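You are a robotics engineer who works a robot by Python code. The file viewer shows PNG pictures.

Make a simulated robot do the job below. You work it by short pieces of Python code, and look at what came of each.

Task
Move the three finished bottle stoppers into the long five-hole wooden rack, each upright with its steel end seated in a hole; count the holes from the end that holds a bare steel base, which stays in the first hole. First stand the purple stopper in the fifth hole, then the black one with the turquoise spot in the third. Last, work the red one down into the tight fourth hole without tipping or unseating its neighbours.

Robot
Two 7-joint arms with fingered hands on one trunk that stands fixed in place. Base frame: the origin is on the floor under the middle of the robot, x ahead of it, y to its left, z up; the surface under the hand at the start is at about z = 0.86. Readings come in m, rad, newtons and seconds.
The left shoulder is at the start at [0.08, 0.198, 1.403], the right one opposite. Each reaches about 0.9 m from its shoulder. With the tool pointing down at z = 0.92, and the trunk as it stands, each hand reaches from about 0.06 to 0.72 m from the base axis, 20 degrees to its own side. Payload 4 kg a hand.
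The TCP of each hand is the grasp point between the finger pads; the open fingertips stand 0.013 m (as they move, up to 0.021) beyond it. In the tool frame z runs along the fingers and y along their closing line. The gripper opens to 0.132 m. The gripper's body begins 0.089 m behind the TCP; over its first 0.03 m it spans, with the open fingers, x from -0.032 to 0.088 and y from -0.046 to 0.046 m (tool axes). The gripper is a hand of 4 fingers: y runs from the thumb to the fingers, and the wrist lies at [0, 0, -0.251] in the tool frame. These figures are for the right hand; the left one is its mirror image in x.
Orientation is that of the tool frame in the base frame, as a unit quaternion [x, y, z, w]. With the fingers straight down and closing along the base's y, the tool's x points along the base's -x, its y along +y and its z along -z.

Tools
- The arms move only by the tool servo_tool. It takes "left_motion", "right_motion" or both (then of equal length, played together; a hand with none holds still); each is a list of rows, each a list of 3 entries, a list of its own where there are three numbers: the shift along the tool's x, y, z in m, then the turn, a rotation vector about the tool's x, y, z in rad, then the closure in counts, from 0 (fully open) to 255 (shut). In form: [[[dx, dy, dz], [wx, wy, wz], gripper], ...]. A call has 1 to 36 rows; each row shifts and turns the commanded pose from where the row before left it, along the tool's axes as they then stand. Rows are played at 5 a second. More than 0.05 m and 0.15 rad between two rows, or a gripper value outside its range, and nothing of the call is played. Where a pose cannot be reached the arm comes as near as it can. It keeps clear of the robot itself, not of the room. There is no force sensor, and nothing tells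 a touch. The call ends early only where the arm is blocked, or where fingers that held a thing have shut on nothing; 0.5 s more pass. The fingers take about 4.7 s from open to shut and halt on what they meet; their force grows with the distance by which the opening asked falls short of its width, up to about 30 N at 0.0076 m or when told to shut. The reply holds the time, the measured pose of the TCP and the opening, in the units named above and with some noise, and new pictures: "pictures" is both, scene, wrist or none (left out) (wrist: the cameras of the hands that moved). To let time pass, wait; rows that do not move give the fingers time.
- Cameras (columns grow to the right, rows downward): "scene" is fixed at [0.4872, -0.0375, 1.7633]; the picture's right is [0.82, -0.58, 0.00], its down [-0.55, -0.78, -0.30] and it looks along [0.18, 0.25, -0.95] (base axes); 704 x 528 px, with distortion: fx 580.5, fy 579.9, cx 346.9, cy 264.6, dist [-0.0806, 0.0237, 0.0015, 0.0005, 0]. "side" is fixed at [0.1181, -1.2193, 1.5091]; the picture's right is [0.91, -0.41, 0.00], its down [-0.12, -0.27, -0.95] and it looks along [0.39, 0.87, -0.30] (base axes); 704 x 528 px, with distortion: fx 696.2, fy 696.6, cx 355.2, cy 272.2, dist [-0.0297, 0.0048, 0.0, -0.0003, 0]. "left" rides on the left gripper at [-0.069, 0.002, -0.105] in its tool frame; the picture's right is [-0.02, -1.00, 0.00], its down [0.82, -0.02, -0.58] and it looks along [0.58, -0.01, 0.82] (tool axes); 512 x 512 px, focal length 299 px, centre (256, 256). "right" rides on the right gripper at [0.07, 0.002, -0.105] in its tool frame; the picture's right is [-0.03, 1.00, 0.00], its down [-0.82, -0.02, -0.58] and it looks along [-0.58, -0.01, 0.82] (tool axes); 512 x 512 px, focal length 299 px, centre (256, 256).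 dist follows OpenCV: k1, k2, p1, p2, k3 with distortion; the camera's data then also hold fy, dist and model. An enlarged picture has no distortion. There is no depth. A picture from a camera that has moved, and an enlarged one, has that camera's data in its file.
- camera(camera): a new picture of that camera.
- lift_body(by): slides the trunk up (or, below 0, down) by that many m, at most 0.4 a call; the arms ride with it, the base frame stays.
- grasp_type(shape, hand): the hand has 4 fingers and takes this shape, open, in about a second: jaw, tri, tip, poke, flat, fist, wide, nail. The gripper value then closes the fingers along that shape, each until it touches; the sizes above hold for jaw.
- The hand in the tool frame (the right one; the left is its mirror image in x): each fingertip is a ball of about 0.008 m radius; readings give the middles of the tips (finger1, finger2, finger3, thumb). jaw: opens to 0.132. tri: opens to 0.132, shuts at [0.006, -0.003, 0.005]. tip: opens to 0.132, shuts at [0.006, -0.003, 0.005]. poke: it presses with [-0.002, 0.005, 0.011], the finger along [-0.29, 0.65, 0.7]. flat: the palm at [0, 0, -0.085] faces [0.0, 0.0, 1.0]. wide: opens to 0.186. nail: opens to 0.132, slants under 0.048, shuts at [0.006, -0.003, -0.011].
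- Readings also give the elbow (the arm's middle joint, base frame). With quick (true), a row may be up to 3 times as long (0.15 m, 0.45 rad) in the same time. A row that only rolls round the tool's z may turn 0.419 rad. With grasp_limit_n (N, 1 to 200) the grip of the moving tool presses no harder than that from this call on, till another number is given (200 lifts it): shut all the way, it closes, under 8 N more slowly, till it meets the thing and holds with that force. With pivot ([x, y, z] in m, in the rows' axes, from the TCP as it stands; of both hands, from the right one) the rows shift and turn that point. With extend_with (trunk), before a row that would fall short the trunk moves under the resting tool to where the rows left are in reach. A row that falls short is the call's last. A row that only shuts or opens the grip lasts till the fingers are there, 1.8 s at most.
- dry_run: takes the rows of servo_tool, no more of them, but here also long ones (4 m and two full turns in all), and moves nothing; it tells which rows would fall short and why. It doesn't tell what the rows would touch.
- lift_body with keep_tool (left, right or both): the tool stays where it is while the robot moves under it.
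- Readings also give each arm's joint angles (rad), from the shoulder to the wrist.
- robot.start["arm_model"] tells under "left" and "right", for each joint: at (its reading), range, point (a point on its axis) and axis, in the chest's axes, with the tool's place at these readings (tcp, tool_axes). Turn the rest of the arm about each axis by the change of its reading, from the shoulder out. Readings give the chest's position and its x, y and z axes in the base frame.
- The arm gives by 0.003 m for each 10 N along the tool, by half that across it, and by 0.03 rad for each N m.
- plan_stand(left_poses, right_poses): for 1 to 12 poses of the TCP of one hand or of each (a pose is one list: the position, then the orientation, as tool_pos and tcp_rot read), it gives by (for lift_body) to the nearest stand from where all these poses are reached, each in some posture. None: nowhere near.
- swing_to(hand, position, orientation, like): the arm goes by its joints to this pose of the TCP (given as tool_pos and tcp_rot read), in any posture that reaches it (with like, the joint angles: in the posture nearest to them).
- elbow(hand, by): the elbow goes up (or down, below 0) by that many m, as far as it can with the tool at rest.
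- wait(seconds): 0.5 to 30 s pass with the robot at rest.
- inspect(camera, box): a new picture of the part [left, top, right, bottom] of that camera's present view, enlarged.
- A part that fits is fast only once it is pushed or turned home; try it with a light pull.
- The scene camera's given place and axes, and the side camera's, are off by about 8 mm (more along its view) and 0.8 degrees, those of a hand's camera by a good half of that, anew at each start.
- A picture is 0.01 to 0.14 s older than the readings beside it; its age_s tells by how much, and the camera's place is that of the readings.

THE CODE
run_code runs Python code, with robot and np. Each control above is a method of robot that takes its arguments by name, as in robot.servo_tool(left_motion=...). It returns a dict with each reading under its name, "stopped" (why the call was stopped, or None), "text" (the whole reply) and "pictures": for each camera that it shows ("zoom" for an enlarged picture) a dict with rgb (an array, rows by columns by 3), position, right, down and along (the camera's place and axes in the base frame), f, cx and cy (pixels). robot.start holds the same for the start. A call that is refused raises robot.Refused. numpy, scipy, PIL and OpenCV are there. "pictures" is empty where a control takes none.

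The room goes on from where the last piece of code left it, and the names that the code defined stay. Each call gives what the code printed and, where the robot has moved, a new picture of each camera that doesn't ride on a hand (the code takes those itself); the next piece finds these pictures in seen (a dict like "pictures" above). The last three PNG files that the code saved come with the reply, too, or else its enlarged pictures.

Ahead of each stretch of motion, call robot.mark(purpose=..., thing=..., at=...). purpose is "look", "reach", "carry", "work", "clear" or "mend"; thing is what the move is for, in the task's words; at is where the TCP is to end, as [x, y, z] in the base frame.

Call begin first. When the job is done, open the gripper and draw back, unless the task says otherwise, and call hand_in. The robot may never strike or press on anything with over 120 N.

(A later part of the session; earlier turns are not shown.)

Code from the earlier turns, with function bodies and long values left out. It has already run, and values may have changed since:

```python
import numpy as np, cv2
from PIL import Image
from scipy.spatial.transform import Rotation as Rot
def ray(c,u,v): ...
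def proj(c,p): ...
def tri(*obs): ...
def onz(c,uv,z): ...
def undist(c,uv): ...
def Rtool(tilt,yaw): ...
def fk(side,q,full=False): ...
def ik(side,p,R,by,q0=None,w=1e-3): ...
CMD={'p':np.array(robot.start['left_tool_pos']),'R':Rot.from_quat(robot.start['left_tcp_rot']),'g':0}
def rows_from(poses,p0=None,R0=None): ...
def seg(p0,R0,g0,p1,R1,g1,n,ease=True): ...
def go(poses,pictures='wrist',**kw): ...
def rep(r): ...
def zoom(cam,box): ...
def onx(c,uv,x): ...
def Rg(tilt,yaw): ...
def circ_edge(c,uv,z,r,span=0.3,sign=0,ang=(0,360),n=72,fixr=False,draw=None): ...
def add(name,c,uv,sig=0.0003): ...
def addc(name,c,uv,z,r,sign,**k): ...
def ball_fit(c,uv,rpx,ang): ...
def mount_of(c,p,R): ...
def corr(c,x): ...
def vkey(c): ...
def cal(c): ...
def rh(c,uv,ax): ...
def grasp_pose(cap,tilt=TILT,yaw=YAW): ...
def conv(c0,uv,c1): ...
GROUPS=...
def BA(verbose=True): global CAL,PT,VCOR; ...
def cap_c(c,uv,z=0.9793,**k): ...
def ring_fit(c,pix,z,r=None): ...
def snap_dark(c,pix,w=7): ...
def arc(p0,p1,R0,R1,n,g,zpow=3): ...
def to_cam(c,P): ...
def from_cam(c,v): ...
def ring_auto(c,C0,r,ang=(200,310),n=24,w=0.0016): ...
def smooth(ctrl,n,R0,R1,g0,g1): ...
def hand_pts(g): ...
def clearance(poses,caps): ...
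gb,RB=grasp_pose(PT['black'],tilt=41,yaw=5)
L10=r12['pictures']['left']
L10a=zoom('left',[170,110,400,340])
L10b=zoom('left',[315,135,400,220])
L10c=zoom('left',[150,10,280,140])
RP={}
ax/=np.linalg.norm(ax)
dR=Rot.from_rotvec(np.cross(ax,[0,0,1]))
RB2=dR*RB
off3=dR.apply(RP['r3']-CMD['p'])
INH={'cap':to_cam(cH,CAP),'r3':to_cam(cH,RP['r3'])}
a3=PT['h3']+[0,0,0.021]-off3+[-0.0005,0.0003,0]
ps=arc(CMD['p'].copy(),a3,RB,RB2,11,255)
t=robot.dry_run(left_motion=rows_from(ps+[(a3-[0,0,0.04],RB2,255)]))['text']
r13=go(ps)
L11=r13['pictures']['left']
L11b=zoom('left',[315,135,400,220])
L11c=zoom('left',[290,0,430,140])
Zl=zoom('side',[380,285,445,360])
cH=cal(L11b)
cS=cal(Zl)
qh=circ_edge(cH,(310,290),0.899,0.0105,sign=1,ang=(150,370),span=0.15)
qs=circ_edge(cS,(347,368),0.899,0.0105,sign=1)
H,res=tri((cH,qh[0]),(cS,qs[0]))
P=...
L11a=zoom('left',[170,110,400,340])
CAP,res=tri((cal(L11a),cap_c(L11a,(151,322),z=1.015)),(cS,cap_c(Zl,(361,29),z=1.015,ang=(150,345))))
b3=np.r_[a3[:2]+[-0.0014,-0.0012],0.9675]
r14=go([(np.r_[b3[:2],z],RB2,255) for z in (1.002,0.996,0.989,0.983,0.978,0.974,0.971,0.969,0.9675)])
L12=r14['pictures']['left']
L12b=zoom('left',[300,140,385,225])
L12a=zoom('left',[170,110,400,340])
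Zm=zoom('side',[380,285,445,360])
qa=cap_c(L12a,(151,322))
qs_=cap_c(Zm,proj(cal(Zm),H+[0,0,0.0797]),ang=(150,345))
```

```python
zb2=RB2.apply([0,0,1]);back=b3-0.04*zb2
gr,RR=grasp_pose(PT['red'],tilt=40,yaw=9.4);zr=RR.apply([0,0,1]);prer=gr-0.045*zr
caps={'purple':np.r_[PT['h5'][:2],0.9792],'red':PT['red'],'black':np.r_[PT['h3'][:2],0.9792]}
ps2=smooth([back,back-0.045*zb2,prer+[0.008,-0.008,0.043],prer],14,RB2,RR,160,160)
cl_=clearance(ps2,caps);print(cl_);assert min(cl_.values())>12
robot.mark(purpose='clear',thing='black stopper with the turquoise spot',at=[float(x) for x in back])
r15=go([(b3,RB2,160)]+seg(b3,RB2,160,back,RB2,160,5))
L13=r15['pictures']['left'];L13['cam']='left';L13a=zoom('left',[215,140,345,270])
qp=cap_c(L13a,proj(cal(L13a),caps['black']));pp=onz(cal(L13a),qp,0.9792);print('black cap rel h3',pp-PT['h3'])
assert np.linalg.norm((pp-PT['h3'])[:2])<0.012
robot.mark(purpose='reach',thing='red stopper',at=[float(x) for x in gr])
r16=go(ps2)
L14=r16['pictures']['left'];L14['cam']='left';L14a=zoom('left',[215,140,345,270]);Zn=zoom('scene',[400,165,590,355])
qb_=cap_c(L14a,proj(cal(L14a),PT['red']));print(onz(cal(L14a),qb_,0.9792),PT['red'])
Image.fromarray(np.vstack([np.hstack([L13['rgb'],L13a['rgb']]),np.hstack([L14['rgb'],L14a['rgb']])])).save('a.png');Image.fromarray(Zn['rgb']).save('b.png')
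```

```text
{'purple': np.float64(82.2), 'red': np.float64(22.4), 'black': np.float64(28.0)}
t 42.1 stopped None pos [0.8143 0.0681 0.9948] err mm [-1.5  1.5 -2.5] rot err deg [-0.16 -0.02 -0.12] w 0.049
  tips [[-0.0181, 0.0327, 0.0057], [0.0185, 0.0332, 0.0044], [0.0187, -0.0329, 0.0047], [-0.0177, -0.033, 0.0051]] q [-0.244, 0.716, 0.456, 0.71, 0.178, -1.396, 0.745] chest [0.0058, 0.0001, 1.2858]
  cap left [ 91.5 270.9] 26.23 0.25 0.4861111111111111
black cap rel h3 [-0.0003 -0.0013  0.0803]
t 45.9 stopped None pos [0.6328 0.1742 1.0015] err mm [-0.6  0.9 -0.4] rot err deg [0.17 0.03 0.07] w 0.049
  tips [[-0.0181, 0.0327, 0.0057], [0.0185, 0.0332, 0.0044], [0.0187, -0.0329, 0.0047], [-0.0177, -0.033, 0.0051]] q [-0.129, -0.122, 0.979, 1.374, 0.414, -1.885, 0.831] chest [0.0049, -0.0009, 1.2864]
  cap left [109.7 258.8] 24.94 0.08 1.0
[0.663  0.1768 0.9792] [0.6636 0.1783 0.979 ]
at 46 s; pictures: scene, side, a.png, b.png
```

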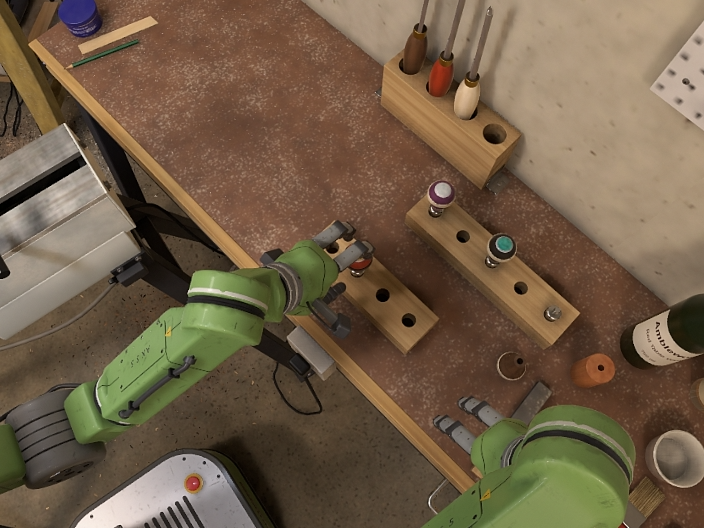

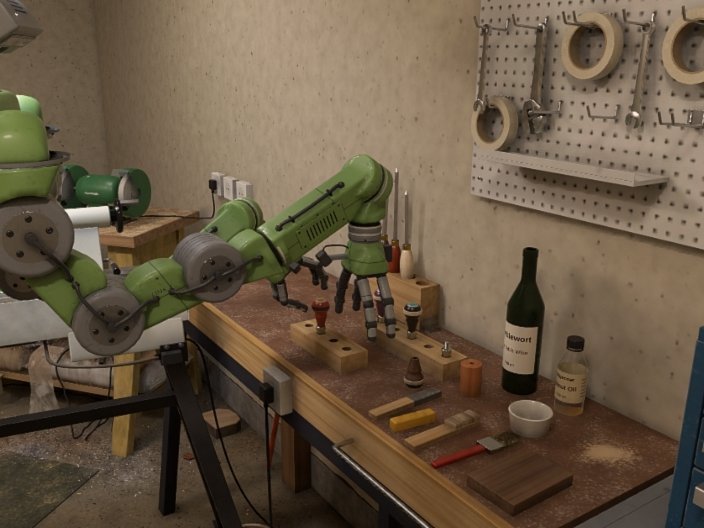

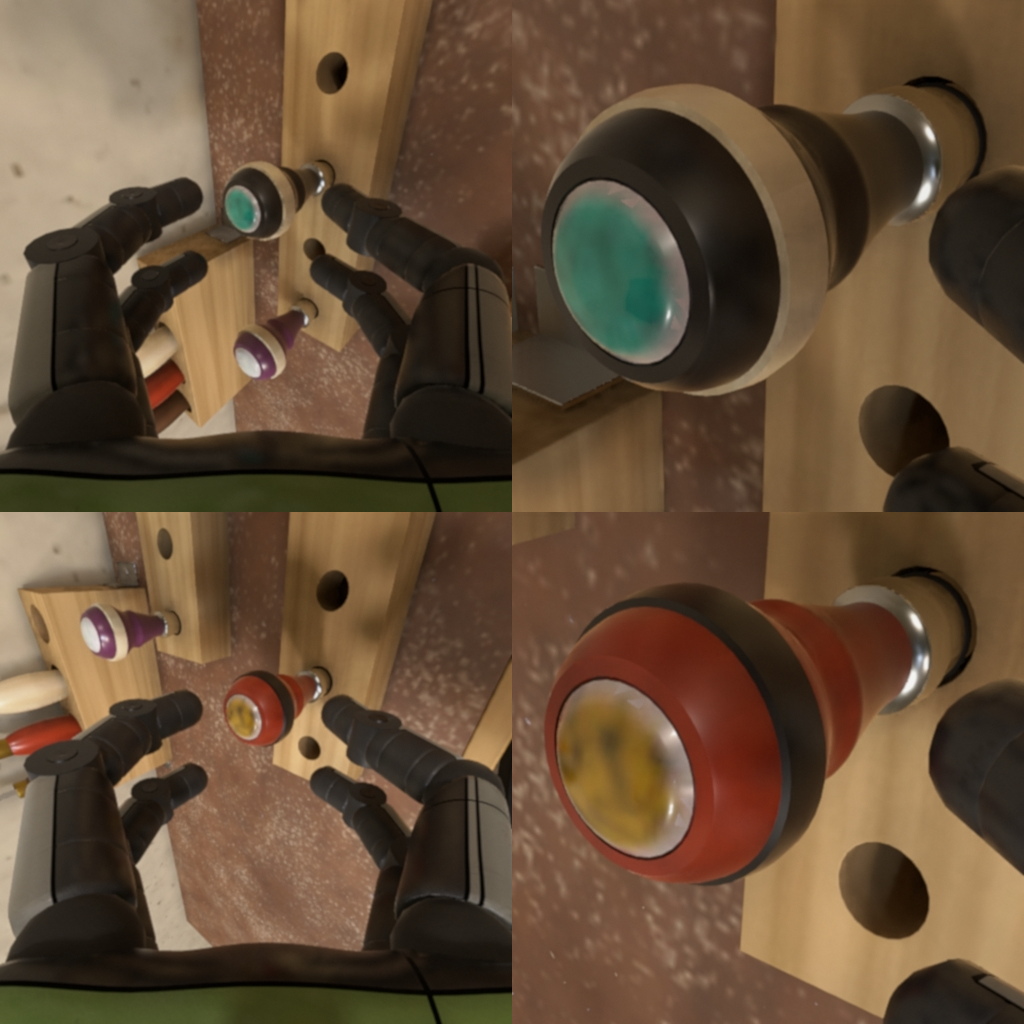

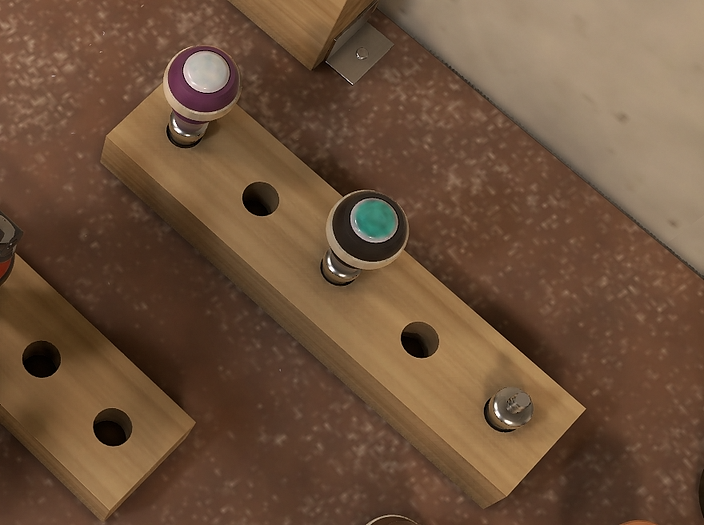

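```python
for k,h,uv in(('purple','h5',(206,71)),('black','h3',(374,220))):
    print(k,onz(cal(Zn),cap_c(Zn,uv),0.9788)-PT[h])
gr2=gr+[0.0,-0.0008,0.0002]
r17=go(seg(CMD['p'],RR,160,gr2,RR,180,6)+[(gr2,RR,184),(gr2,RR,255)],grasp_limit_n=18)
L15=r17['pictures']['left'];L15['cam']='left'
assert 0.016<r17['left_gripper_width']<0.03
tr=grasp_pose(np.r_[PT['h4'][:2],0.9790])[0]
robot.mark(purpose='carry',thing='red stopper',at=[float(x) for x in tr+[0,0,0.037]])
r18=go([(gr2+[0,0,h],RR,255) for h in (0.002,0.007,0.014,0.023,0.033,0.042,0.048)])
L16=r18['pictures']['left'];L16['cam']='left'
L16a=zoom('left',[170,110,400,340]);L16b=zoom('left',[315,135,400,220]);Zo=zoom('side',[290,272,350,342])
Image.fromarray(np.vstack([np.hstack([L15['rgb'],L16['rgb']]),np.hstack([L16a['rgb'],L16b['rgb']])])).save('a.png');Image.fromarray(Zo['rgb']).resize((1408,1050),Image.LANCZOS).save('b.png')
```

```text
cap scene [205.9  71.4] 24.98 0.11 1.0
purple [0.0004 0.     0.0799]
  cap scene [373.6 219.8] 25.09 0.08 1.0
black [-0.0007  0.      0.0799]
t 49.0 stopped None pos [0.6594 0.179  0.9644] err mm [-2.5  1.8 -3.3] rot err deg [ 0.15  0.11 -0.11] w 0.0249
  tips [[-0.0181, 0.0199, 0.0044], [0.0181, 0.0176, 0.0041], [0.0176, -0.0172, 0.0042], [-0.0188, -0.0197, 0.0051]] q [-0.11, -0.045, 0.874, 1.286, 0.351, -1.726, 0.763] chest [0.0051, -0.0008, 1.2864]
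t 50.8 stopped None pos [0.6617 0.1783 1.014 ] err mm [-0.2  1.1 -1.7] rot err deg [ 0.15  0.11 -0.11] w 0.0238
  tips [[-0.0181, 0.0199, 0.0044], [0.0173, 0.0165, 0.0042], [0.018, -0.0156, 0.003], [-0.02, -0.0185, 0.0057]] q [-0.108, -0.012, 0.97, 1.267, 0.422, -1.876, 0.812] chest [0.0053, -0.0008, 1.2864]
at 51 s; pictures: scene, side, a.png, b.png
```

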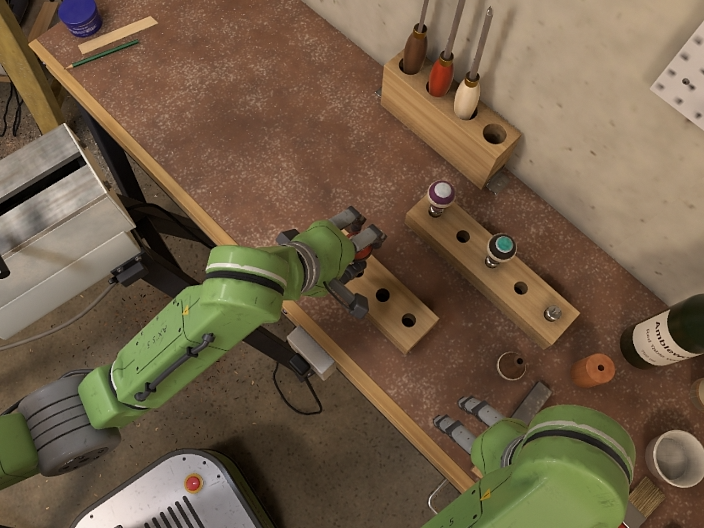

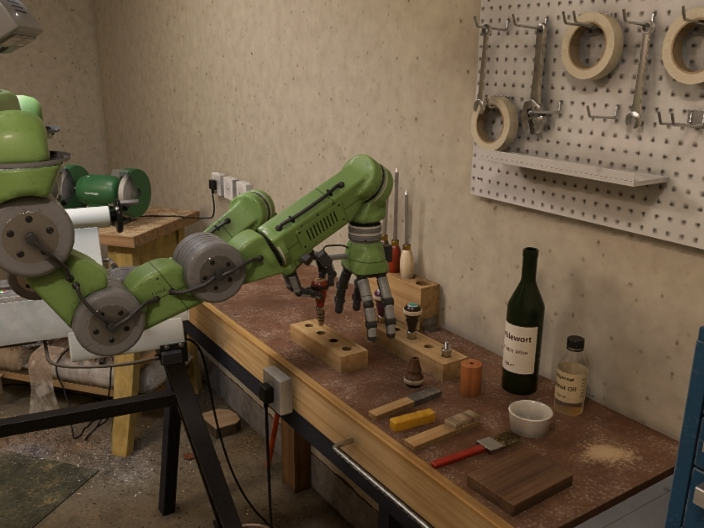

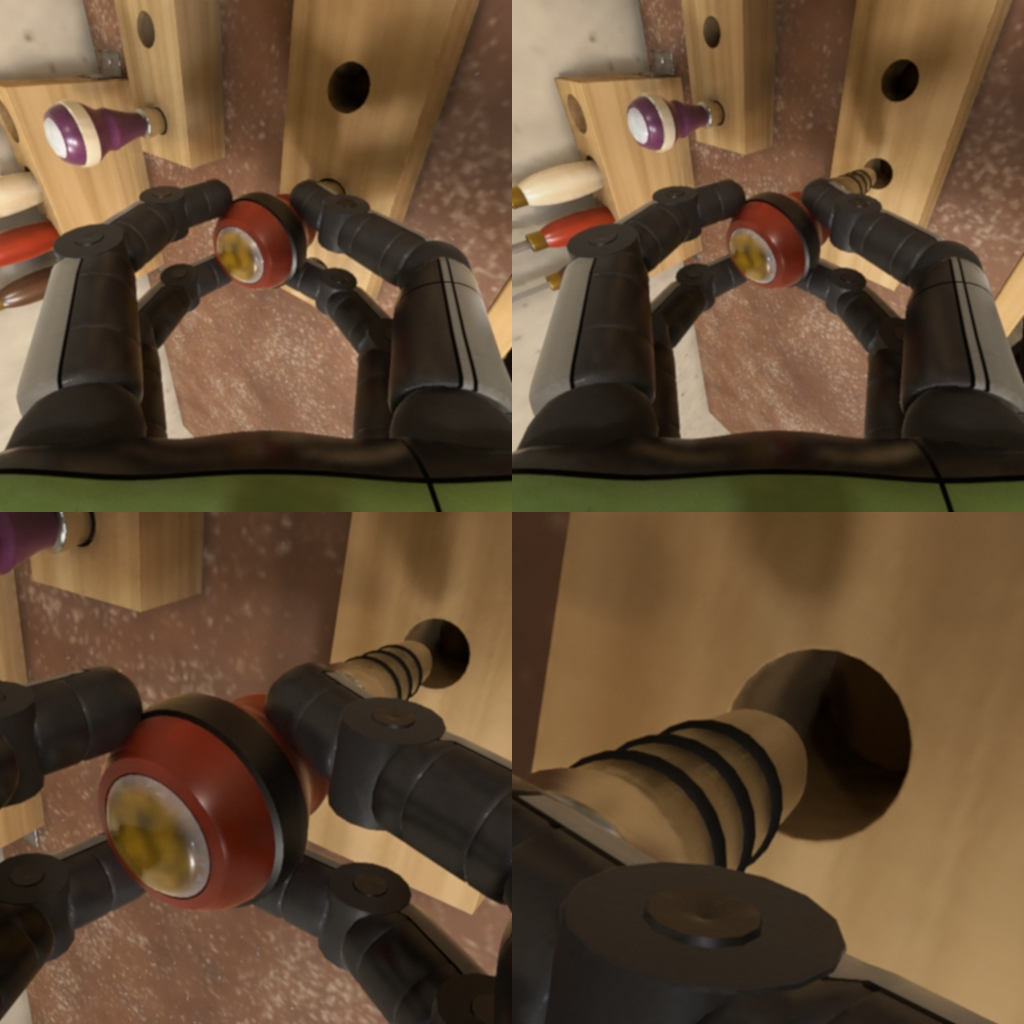

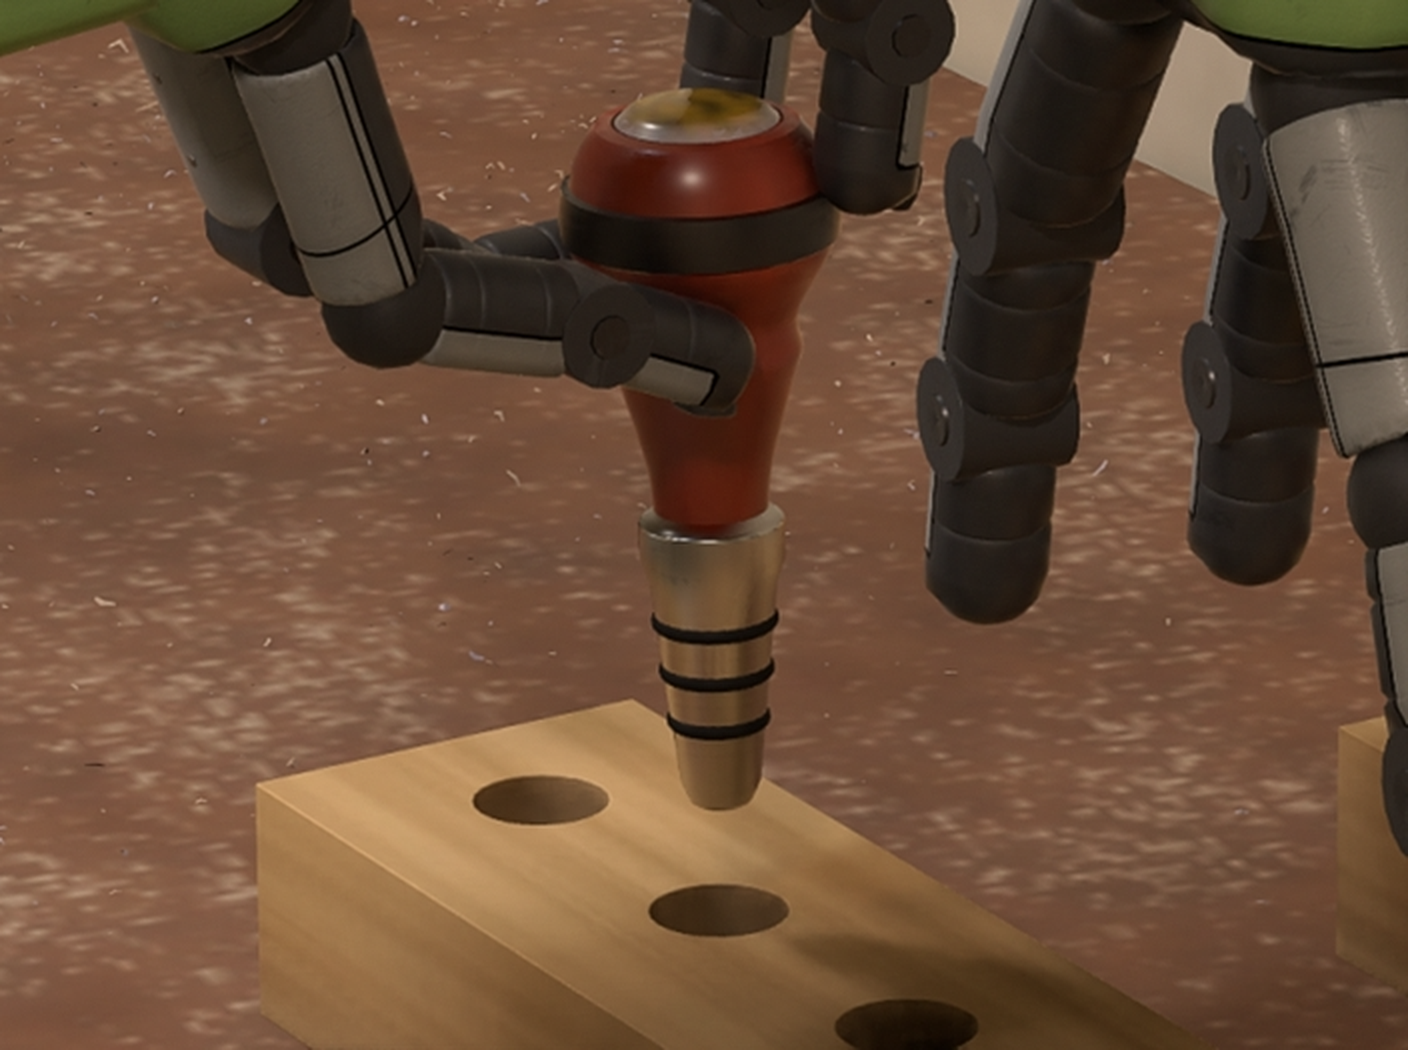

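```python
L16c=zoom('left',[150,0,250,100]);L16d=zoom('left',[330,25,440,135])
print([vkey(c) for c in (L16,L16a,L16b,L16c,L16d)])
addc('sr',L16b,(305,232),0.898,0.0105,1,ang=(150,375),span=0.15);addc('sr',Zo,(359,455),0.898,0.0105,1);GROUPS[1][0].append('sr')
addc('h4',L16c,conv(L16,(200,32),L16c),0.898,0.0105,1);addc('sh',L16d,conv(L16,(388,80),L16d),0.898,0.0105,1)
add('h3',L11b,qh[0],0.0002);addc('h2',L11c,(350,277),0.898,0.0105,1)
BA()
cH=cal(L16b);cS=cal(Zo)
capq=cap_c(L16a,(157,324),z=1.027);caps_=cap_c(Zo,(348,59),z=1.027,ang=(150,345))
CAP,res=tri((cal(L16a),capq),(cS,caps_));print('cap',CAP,res)
RP={}
for k,s,r_,dz in(('r3',(719,718),.0076,0),('r2',(717,670),.0086,.0078),('r1',(715,619),.0096,.0157)):
    s=np.array(s)/2-.25;P=tri((cH,(186,294)),(cS,s))[0] if k=='r3' else RP['r3']+[0,0,dz]
    for it in range(3):
        C,e=ring_auto(cH,P,r_);P,res=tri((cH,proj(cH,C)),(cS,s))
    RP[k]=P;print(k,P,res,e,'rel cap',P-CAP)
ax=CAP-RP['r3'];ax/=np.linalg.norm(ax);print('tilt deg',np.degrees(ax[:2]),'cap rel cmd',CAP-CMD['p'],'r3 rel cmd',RP['r3']-CMD['p'])
im=L16b['rgb'].copy()
for k,r_ in(('r3',.0076),('r2',.0086),('r1',.0096)):
    for a in np.linspace(0,6.28,40): cv2.circle(im,tuple(int(v) for v in proj(cH,RP[k]+r_*np.array([np.cos(a),np.sin(a),0])).round()),1,(0,255,0),-1)
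Image.fromarray(im).save('a.png')
dR=Rot.from_rotvec(np.cross(ax,[0,0,1]));RR2=dR*RR
off3=dR.apply(RP['r3']-CMD['p']);offc=dR.apply(CAP-CMD['p'])
INH={'cap':to_cam(cH,CAP),'r3':to_cam(cH,RP['r3'])}
a4=PT['h4']+[0,0,0.0215]-off3+[-0.0008,-0.0003,0];print(a4)
ps=arc(CMD['p'].copy(),a4,RR,RR2,11,255)
caps={'purple':np.r_[PT['h5'][:2],0.9792],'black':np.r_[PT['h3'][:2],0.9792]}
print(clearance([(p,R,210) for p,R,g in ps],caps),clearance([(a4,RR2,210),(a4-[0,0,.02],RR2,210),(a4-[0,0,.04],RR2,210)],caps))
for tw in(-15,-10,10,15):
    Rt=Rot.from_euler('z',tw,degrees=True)*RR2
    print(tw,clearance([(a4-[0,0,.02],Rt,210),(a4-[0,0,.04],Rt,210)],caps),robot.dry_run(left_motion=rows_from(ps+[(a4-[0,0,0.045],Rt,255)]))['text'][:60])
```

```text
[(np.float64(0.6069), np.float64(0.0987), np.float64(1.0968)), (np.float64(0.6069), np.float64(0.0987), np.float64(1.0968)), (np.float64(0.6069), np.float64(0.0987), np.float64(1.0968)), (np.float64(0.6069), np.float64(0.0987), np.float64(1.0968)), (np.float64(0.6069), np.float64(0.0987), np.float64(1.0968))]
sr left (305, 232) [302.  234.9] d mm 21.27 rms 0.04 inl 0.96
sr side (359, 455) [358.8 454.7] d mm 21.32 rms 0.2 inl 1.0
h4 left (np.float64(255.9), np.float64(163.9)) [254.1 166.4] d mm 20.91 rms 0.07 inl 1.0
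sh left (np.float64(269.9), np.float64(256.2)) [266.3 261.8] d mm 21.19 rms 0.05 inl 1.0
h2 left (350, 277) [347.  278.4] d mm 20.85 rms 0.04 inl 1.0
cost 32.23613786258288 128 tipoff [0.0002 0.0007]
scene [ 0.0043 -0.001   0.0062  0.012  -0.0013 -0.0002] [0.002  0.002  0.0019 0.0024 0.0023 0.0018]
side [-0.0013 -0.0051 -0.0125  0.0011  0.0056 -0.0043] [0.0034 0.0028 0.0034 0.0017 0.0021 0.0015]
left [-0.0023  0.0015 -0.0051  0.0035 -0.0014 -0.0028] [0.0003 0.0006 0.001  0.0018 0.0018 0.0018]
right [ 0.0002 -0.0017  0.0048  0.0052  0.0008  0.0015] [0.0021 0.0023 0.0019 0.0046 0.0047 0.004 ]
black [0.6816 0.0695 0.9788] [0.7 0.5 0.9]
h2 [0.8541 0.009  0.8987] [0.9 0.6 1. ]
h3 [0.8444 0.0684 0.8987] [0.9 0.6 1. ]
h4 [0.8345 0.1277 0.8988] [0.8 0.5 1. ]
h5 [0.8247 0.1872 0.8988] [0.8 0.5 1. ]
lc1 [0.8543 0.223  0.8987] [1.  0.6 1. ]
lc2 [0.7853 0.2119 0.8987] [0.9 0.6 1. ]
lc3 [ 0.9032 -0.0751  0.8987] [1.2 1.  1. ]
lc4 [ 0.8348 -0.0863  0.8988] [1.2 1.  1. ]
purple [0.6546 0.2324 0.979 ] [0.7 0.4 0.9]
red [0.6635 0.1782 0.979 ] [0.7 0.4 0.9]
sb [0.6813 0.0691 0.8993] [0.8 0.5 1. ]
sc1 [0.6153 0.2568 0.8992] [0.8 0.6 1. ]
sc2 [0.6512 0.0336 0.8992] [0.9 0.8 1. ]
sc3 [0.7206 0.0448 0.8992] [1.  0.9 1. ]
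sh [0.6724 0.1237 0.8992] [0.7 0.5 1. ]
sp [0.6544 0.2324 0.8993] [0.7 0.5 1. ]
sr [0.6633 0.1781 0.8993] [0.7 0.6 1. ]
  cap left [154.3 326.2] 25.81 0.22 1.0
  cap side [347.   58.2] 25.48 0.2 0.8472222222222222
cap [0.6605 0.1771 1.0296] [0.0001 0.0001]
r3 [0.6621 0.1743 0.9328] [0.0002 0.0002] 0.00019930991387300402 rel cap [ 0.0017 -0.0028 -0.0969]
r2 [0.6622 0.1748 0.9405] [0.0001 0.0001] 0.0002162023504782121 rel cap [ 0.0017 -0.0023 -0.0891]
r1 [0.6621 0.175  0.9488] [0. 0.] 8.527021153113738e-05 rel cap [ 0.0016 -0.002  -0.0808]
tilt deg [-0.9782  1.6561] cap rel cmd [-0.0014 -0.0002  0.014 ] r3 rel cmd [ 0.0002 -0.003  -0.0829]
[0.8349 0.128  1.0033]
{'purple': np.float64(18.7), 'black': np.float64(19.5)} {'purple': np.float64(13.5), 'black': np.float64(14.8)}
-15 {'purple': np.float64(9.1), 'black': np.float64(11.1)} every row is in reach
left fingertips at the last pose, as n
-10 {'purple': np.float64(11.0), 'black': np.float64(12.9)} every row is in reach
left fingertips at the last pose, as n
10 {'purple': np.float64(13.3), 'black': np.float64(12.2)} every row is in reach
left fingertips at the last pose, as n
15 {'purple': np.float64(11.5), 'black': np.float64(10.3)} every row is in reach
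left fingertips at the last pose, as n
at 51 s; pictures: scene, side, a.png
```

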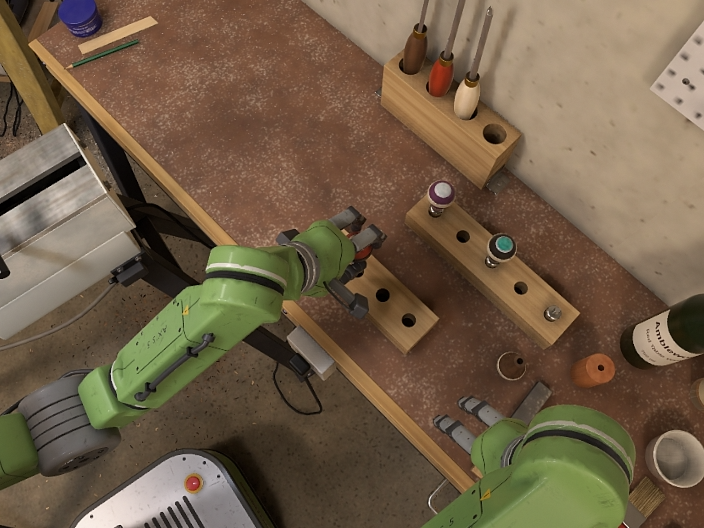

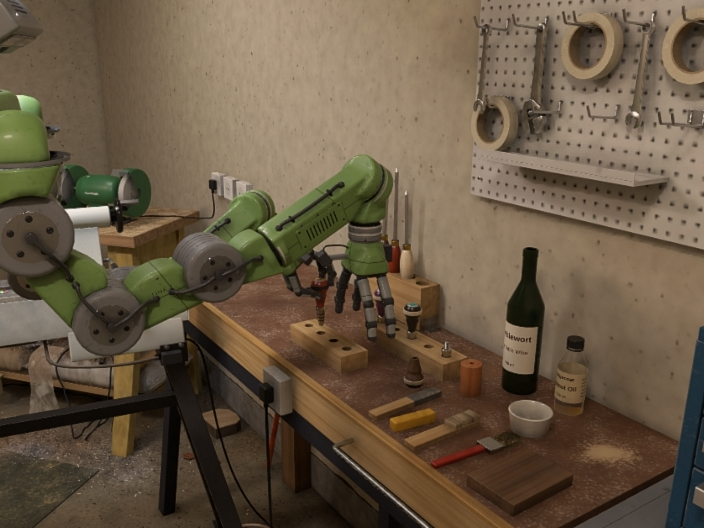

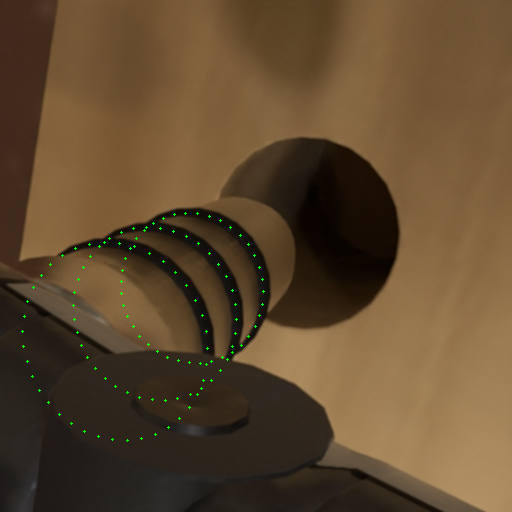

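```python
fw=np.array([np.cos(np.radians(9.4)),np.sin(np.radians(9.4)),0])
mid=a4-0.08*fw;mid[2]=1.016
ps=smooth([CMD['p'].copy(),mid,a4],12,RR,RR2,255,255)
r19=go(ps)
L17=r19['pictures']['left'];L17['cam']='left'
L17b=zoom('left',[315,135,400,220]);L17a=zoom('left',[170,110,400,340]);Zp=zoom('side',[368,278,433,353])
Image.fromarray(np.vstack([np.hstack([L17['rgb'],L17a['rgb']]),np.hstack([L16b['rgb'],L17b['rgb']])])).save('a.png');Image.fromarray(Zp['rgb']).resize((1408,1050),Image.LANCZOS).save('b.png')
cr2=robot.camera(camera='right')['pictures']['right'];cr2['cam']='right';Image.fromarray(cr2['rgb']).save('c.png')
print(proj(cal(L17b),PT['h4']),proj(cal(Zp),PT['h4']),{k:from_cam(cal(L17b),v)-PT['h4'] for k,v in INH.items()})
print({k:proj(cal(Zp),from_cam(cal(L17b),v)) for k,v in INH.items()})
```

```text
t 53.7 stopped None pos [0.8341 0.1279 1.0012] err mm [-0.8 -0.1 -2.1] rot err deg [-0.07  0.1   0.02] w 0.0237
  tips [[-0.0181, 0.0199, 0.0044], [0.0186, 0.017, 0.0045], [0.0178, -0.016, 0.0035], [-0.02, -0.0185, 0.0057]] q [-0.168, 0.85, 0.415, 0.553, 0.145, -1.391, 0.737] chest [0.0055, 0.0002, 1.2863]
[274.4439 249.1206] [320.4443 358.8514] {'cap': array([ 0.0003, -0.0017,  0.1181]), 'r3': array([ 0.0005, -0.0021,  0.0212])}
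{'cap': array([331.9234,  28.4558]), 'r3': array([326.0457, 302.3033])}
at 54 s; pictures: scene, side, a.png, b.png, c.png
```

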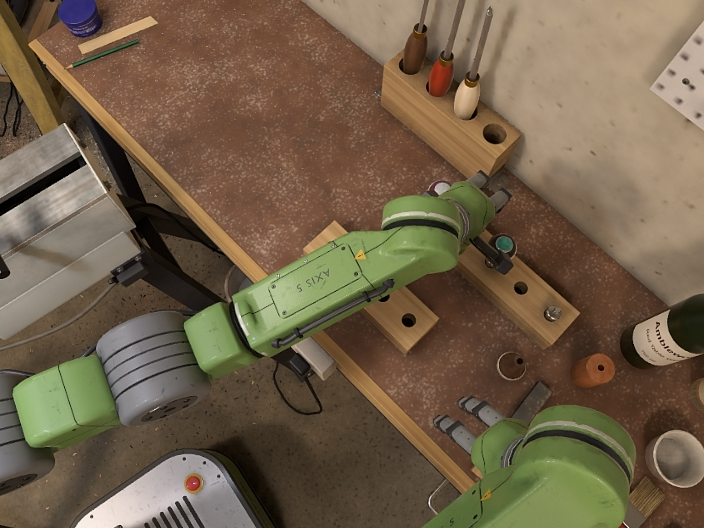

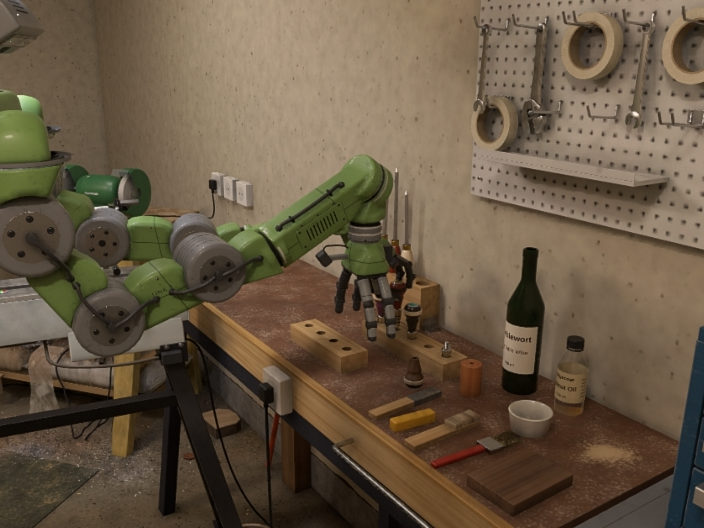

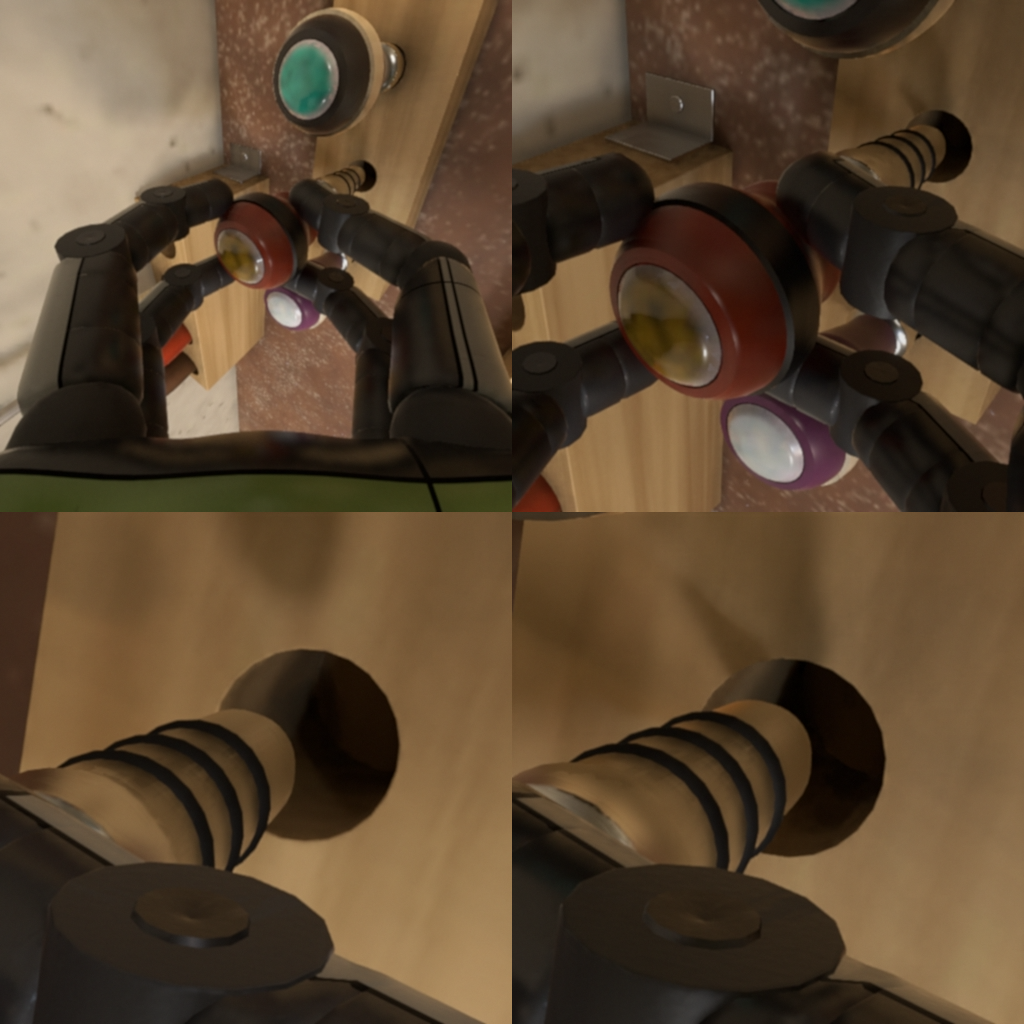

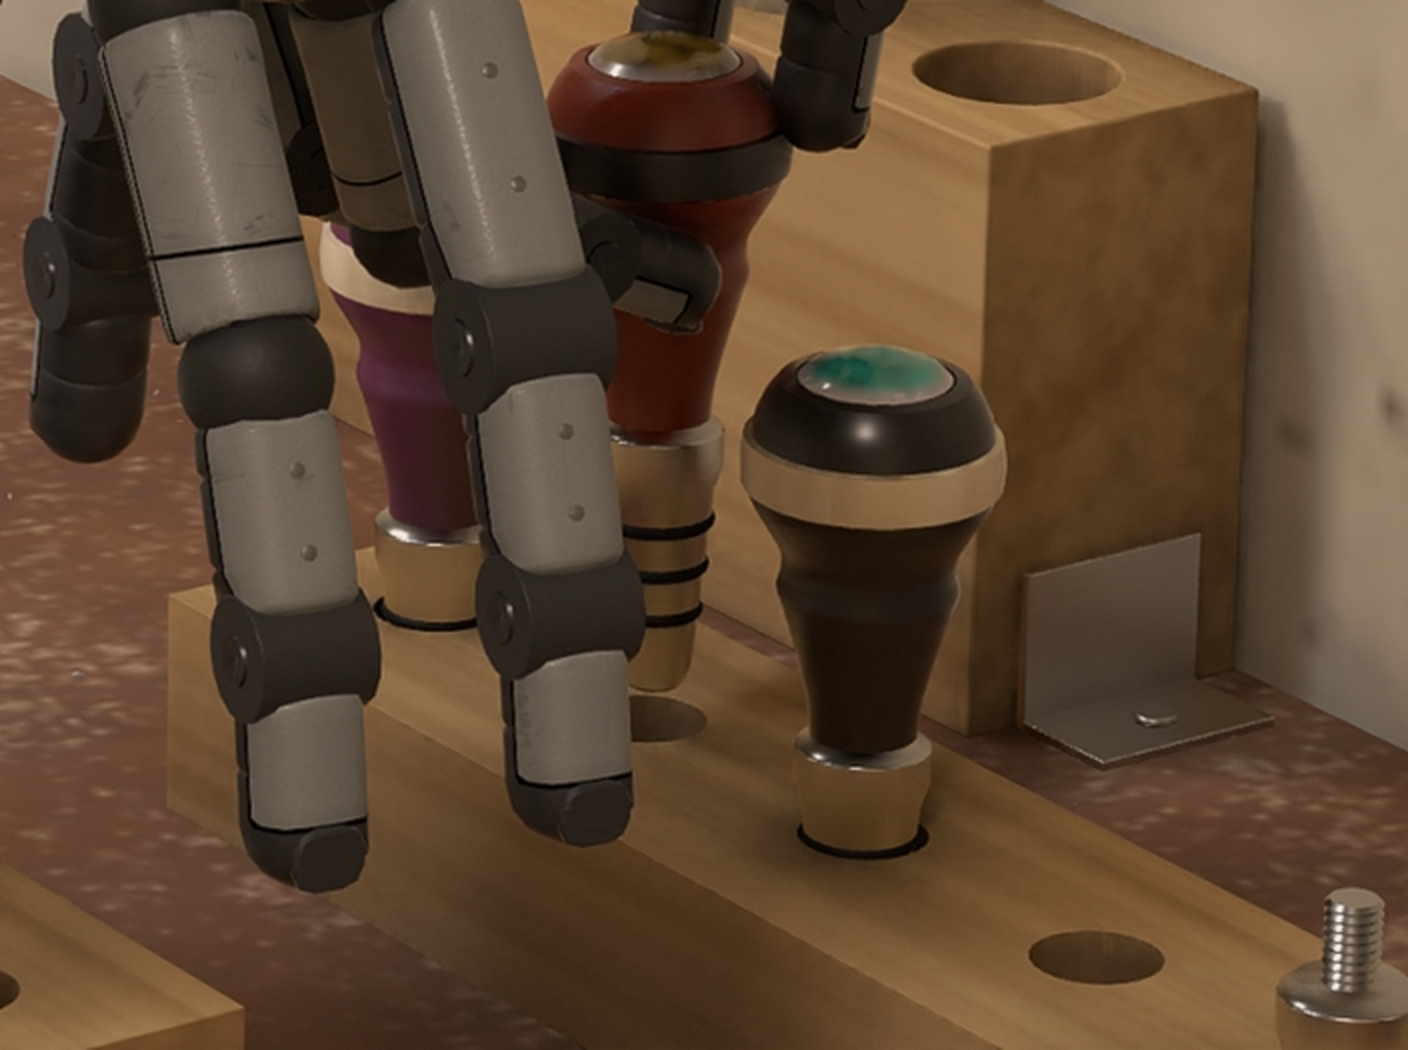

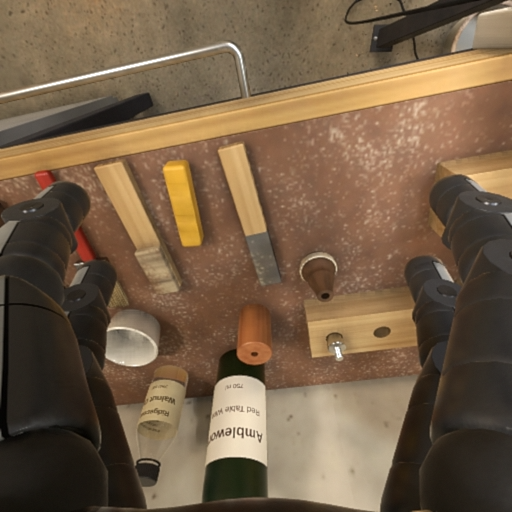

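```python
cH=cal(L17b);cS=cal(Zp)
qh=circ_edge(cH,(276,248),0.899,0.0105,sign=1,ang=(165,365),span=0.15);print(qh)
H4,res=tri((cH,qh[0]),(cS,proj(cS,PT['h4'])));print(H4,res,PT['h4'])
P=from_cam(cH,INH['r3'])
for it in range(3):
    C,e=ring_auto(cH,P,.0076);P,res=tri((cH,proj(cH,C)),(cS,((703-48)/2-.25,609/2-.25)))
print('r3 rel hole',(P-H4)*1e3,res);P3=P
P=P3+[0,0,.0158]
for it in range(3):
    C,e=ring_auto(cH,P,.0096);P,res=tri((cH,proj(cH,C)),(cS,((715-60)/2-.25,518/2-.25)))
print('r1 rel hole',(P-H4)*1e3,res)
CAP,res=tri((cal(L17a),cap_c(L17a,(154,326),z=1.017)),(cS,cap_c(Zp,(332,29),z=1.017,ang=(150,345))));print('cap rel hole',(CAP-H4)*1e3,res)
ax=CAP-P3;ax/=np.linalg.norm(ax);print('tilt deg',np.degrees(ax[:2]))
print(cap_c(Zp,(438,188),ang=(150,345)),rh(cS,(438,188.5),PT['h3']))
```

```text
(array([272.6307, 247.7833]), np.float64(0.010759792911245214), np.float64(6.75113862357196e-05), np.float64(0.9166666666666666))
[0.8347 0.1277 0.8988] [0.0001 0.0001] [0.8345 0.1277 0.8988]
r3 rel hole [ 0.3208 -2.8882 20.77  ] [0.0001 0.0001]
r1 rel hole [ 0.4777 -2.2362 36.8892] [0.0001 0.0001]
  cap left [154.  327.7] 24.94 0.16 1.0
  cap side [331.1  28.8] 25.15 0.21 0.9166666666666666
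cap rel hole [  0.4971  -0.8086 117.723 ] [0.0001 0.0001]
tilt deg [0.1042 1.2287]
  cap side [437.2 188.7] 24.95 0.15 0.9444444444444444
[437.1888 188.6815] (np.float64(0.1), np.float64(79.7))
at 54 s; pictures: none, as the robot has not moved
```

```python
dR=Rot.from_rotvec(np.cross(ax,[0,0,1]));RR3=dR*RR2
off3=dR.apply(P3-CMD['p'])
c4=np.r_[H4[:2],P3[2]]-off3;print(c4,c4-a4)
ZSEAT=c4[2]-(0.1177-0.0797);print('seat z',ZSEAT)
INH={'cap':to_cam(cH,CAP),'r3':to_cam(cH,P3)}
robot.mark(purpose='work',thing='red stopper',at=[float(c4[0]),float(c4[1]),float(ZSEAT)])
r20=go([(c4-[0,0,d],RR3,255) for d in (0.002,0.006,0.011,0.016,0.020,0.023)])
def look4(r):
    global La,Lb,Zs,Lw
    Lw=r['pictures']['left'];Lw['cam']='left'
    Lb=zoom('left',[300,135,385,220]);La=zoom('left',[170,110,400,340]);Zs=zoom('side',[368,278,433,353])
    Cp=from_cam(cal(La),INH['cap'])
    qa=cap_c(La,proj(cal(La),Cp),z=Cp[2]);qs=cap_c(Zs,proj(cal(Zs),Cp),z=Cp[2],ang=(150,345))
    print('cap rel hole',((tri((cal(La),qa),(cal(Zs),qs))[0]-H4)*1e3).round(1),'side only',rh(cal(Zs),qs,H4),'free would be',round(79.7+(CMD['p'][2]-ZSEAT)*1e3,1))
    print('black cap px',cap_c(Zs,(438,188),ang=(150,345)),'h2 px',circ_edge(cal(Zs),(548,478),0.899,.0105,sign=1)[0])
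    Image.fromarray(np.vstack([np.hstack([Lw['rgb'],Lb['rgb']]),np.hstack([L17a['rgb'],La['rgb']])])).save('a.png');Image.fromarray(Zs['rgb']).resize((1408,1050),Image.LANCZOS).save('b.png')
look4(r20)
```

```text
[0.8344 0.1291 1.0033] [-0.0005  0.0011  0.    ]
seat z 0.9653077451738068
t 56.2 stopped None pos [0.8347 0.1308 0.9798] err mm [ 0.3  1.7 -0.5] rot err deg [-0.24  0.11 -0.04] w 0.0236
  tips [[-0.0181, 0.0199, 0.0044], [0.0186, 0.017, 0.0045], [0.0178, -0.016, 0.0035], [-0.02, -0.0185, 0.0057]] q [-0.173, 0.85, 0.374, 0.543, 0.094, -1.326, 0.728] chest [0.0053, 0.0002, 1.2863]
  cap left [154.3 328.3] 25.34 0.2 1.0
  cap side [330.1  93.8] 25.15 0.2 0.8611111111111112
cap rel hole [ 0.5 -0.6 94.9] side only (np.float64(0.9), np.float64(94.8)) free would be 94.7
  cap side [437.2 188.7] 24.93 0.14 0.9583333333333334
black cap px [437.2315 188.6684] h2 px [547.6839 478.2866]
at 56 s; pictures: scene, side, a.png, b.png
```

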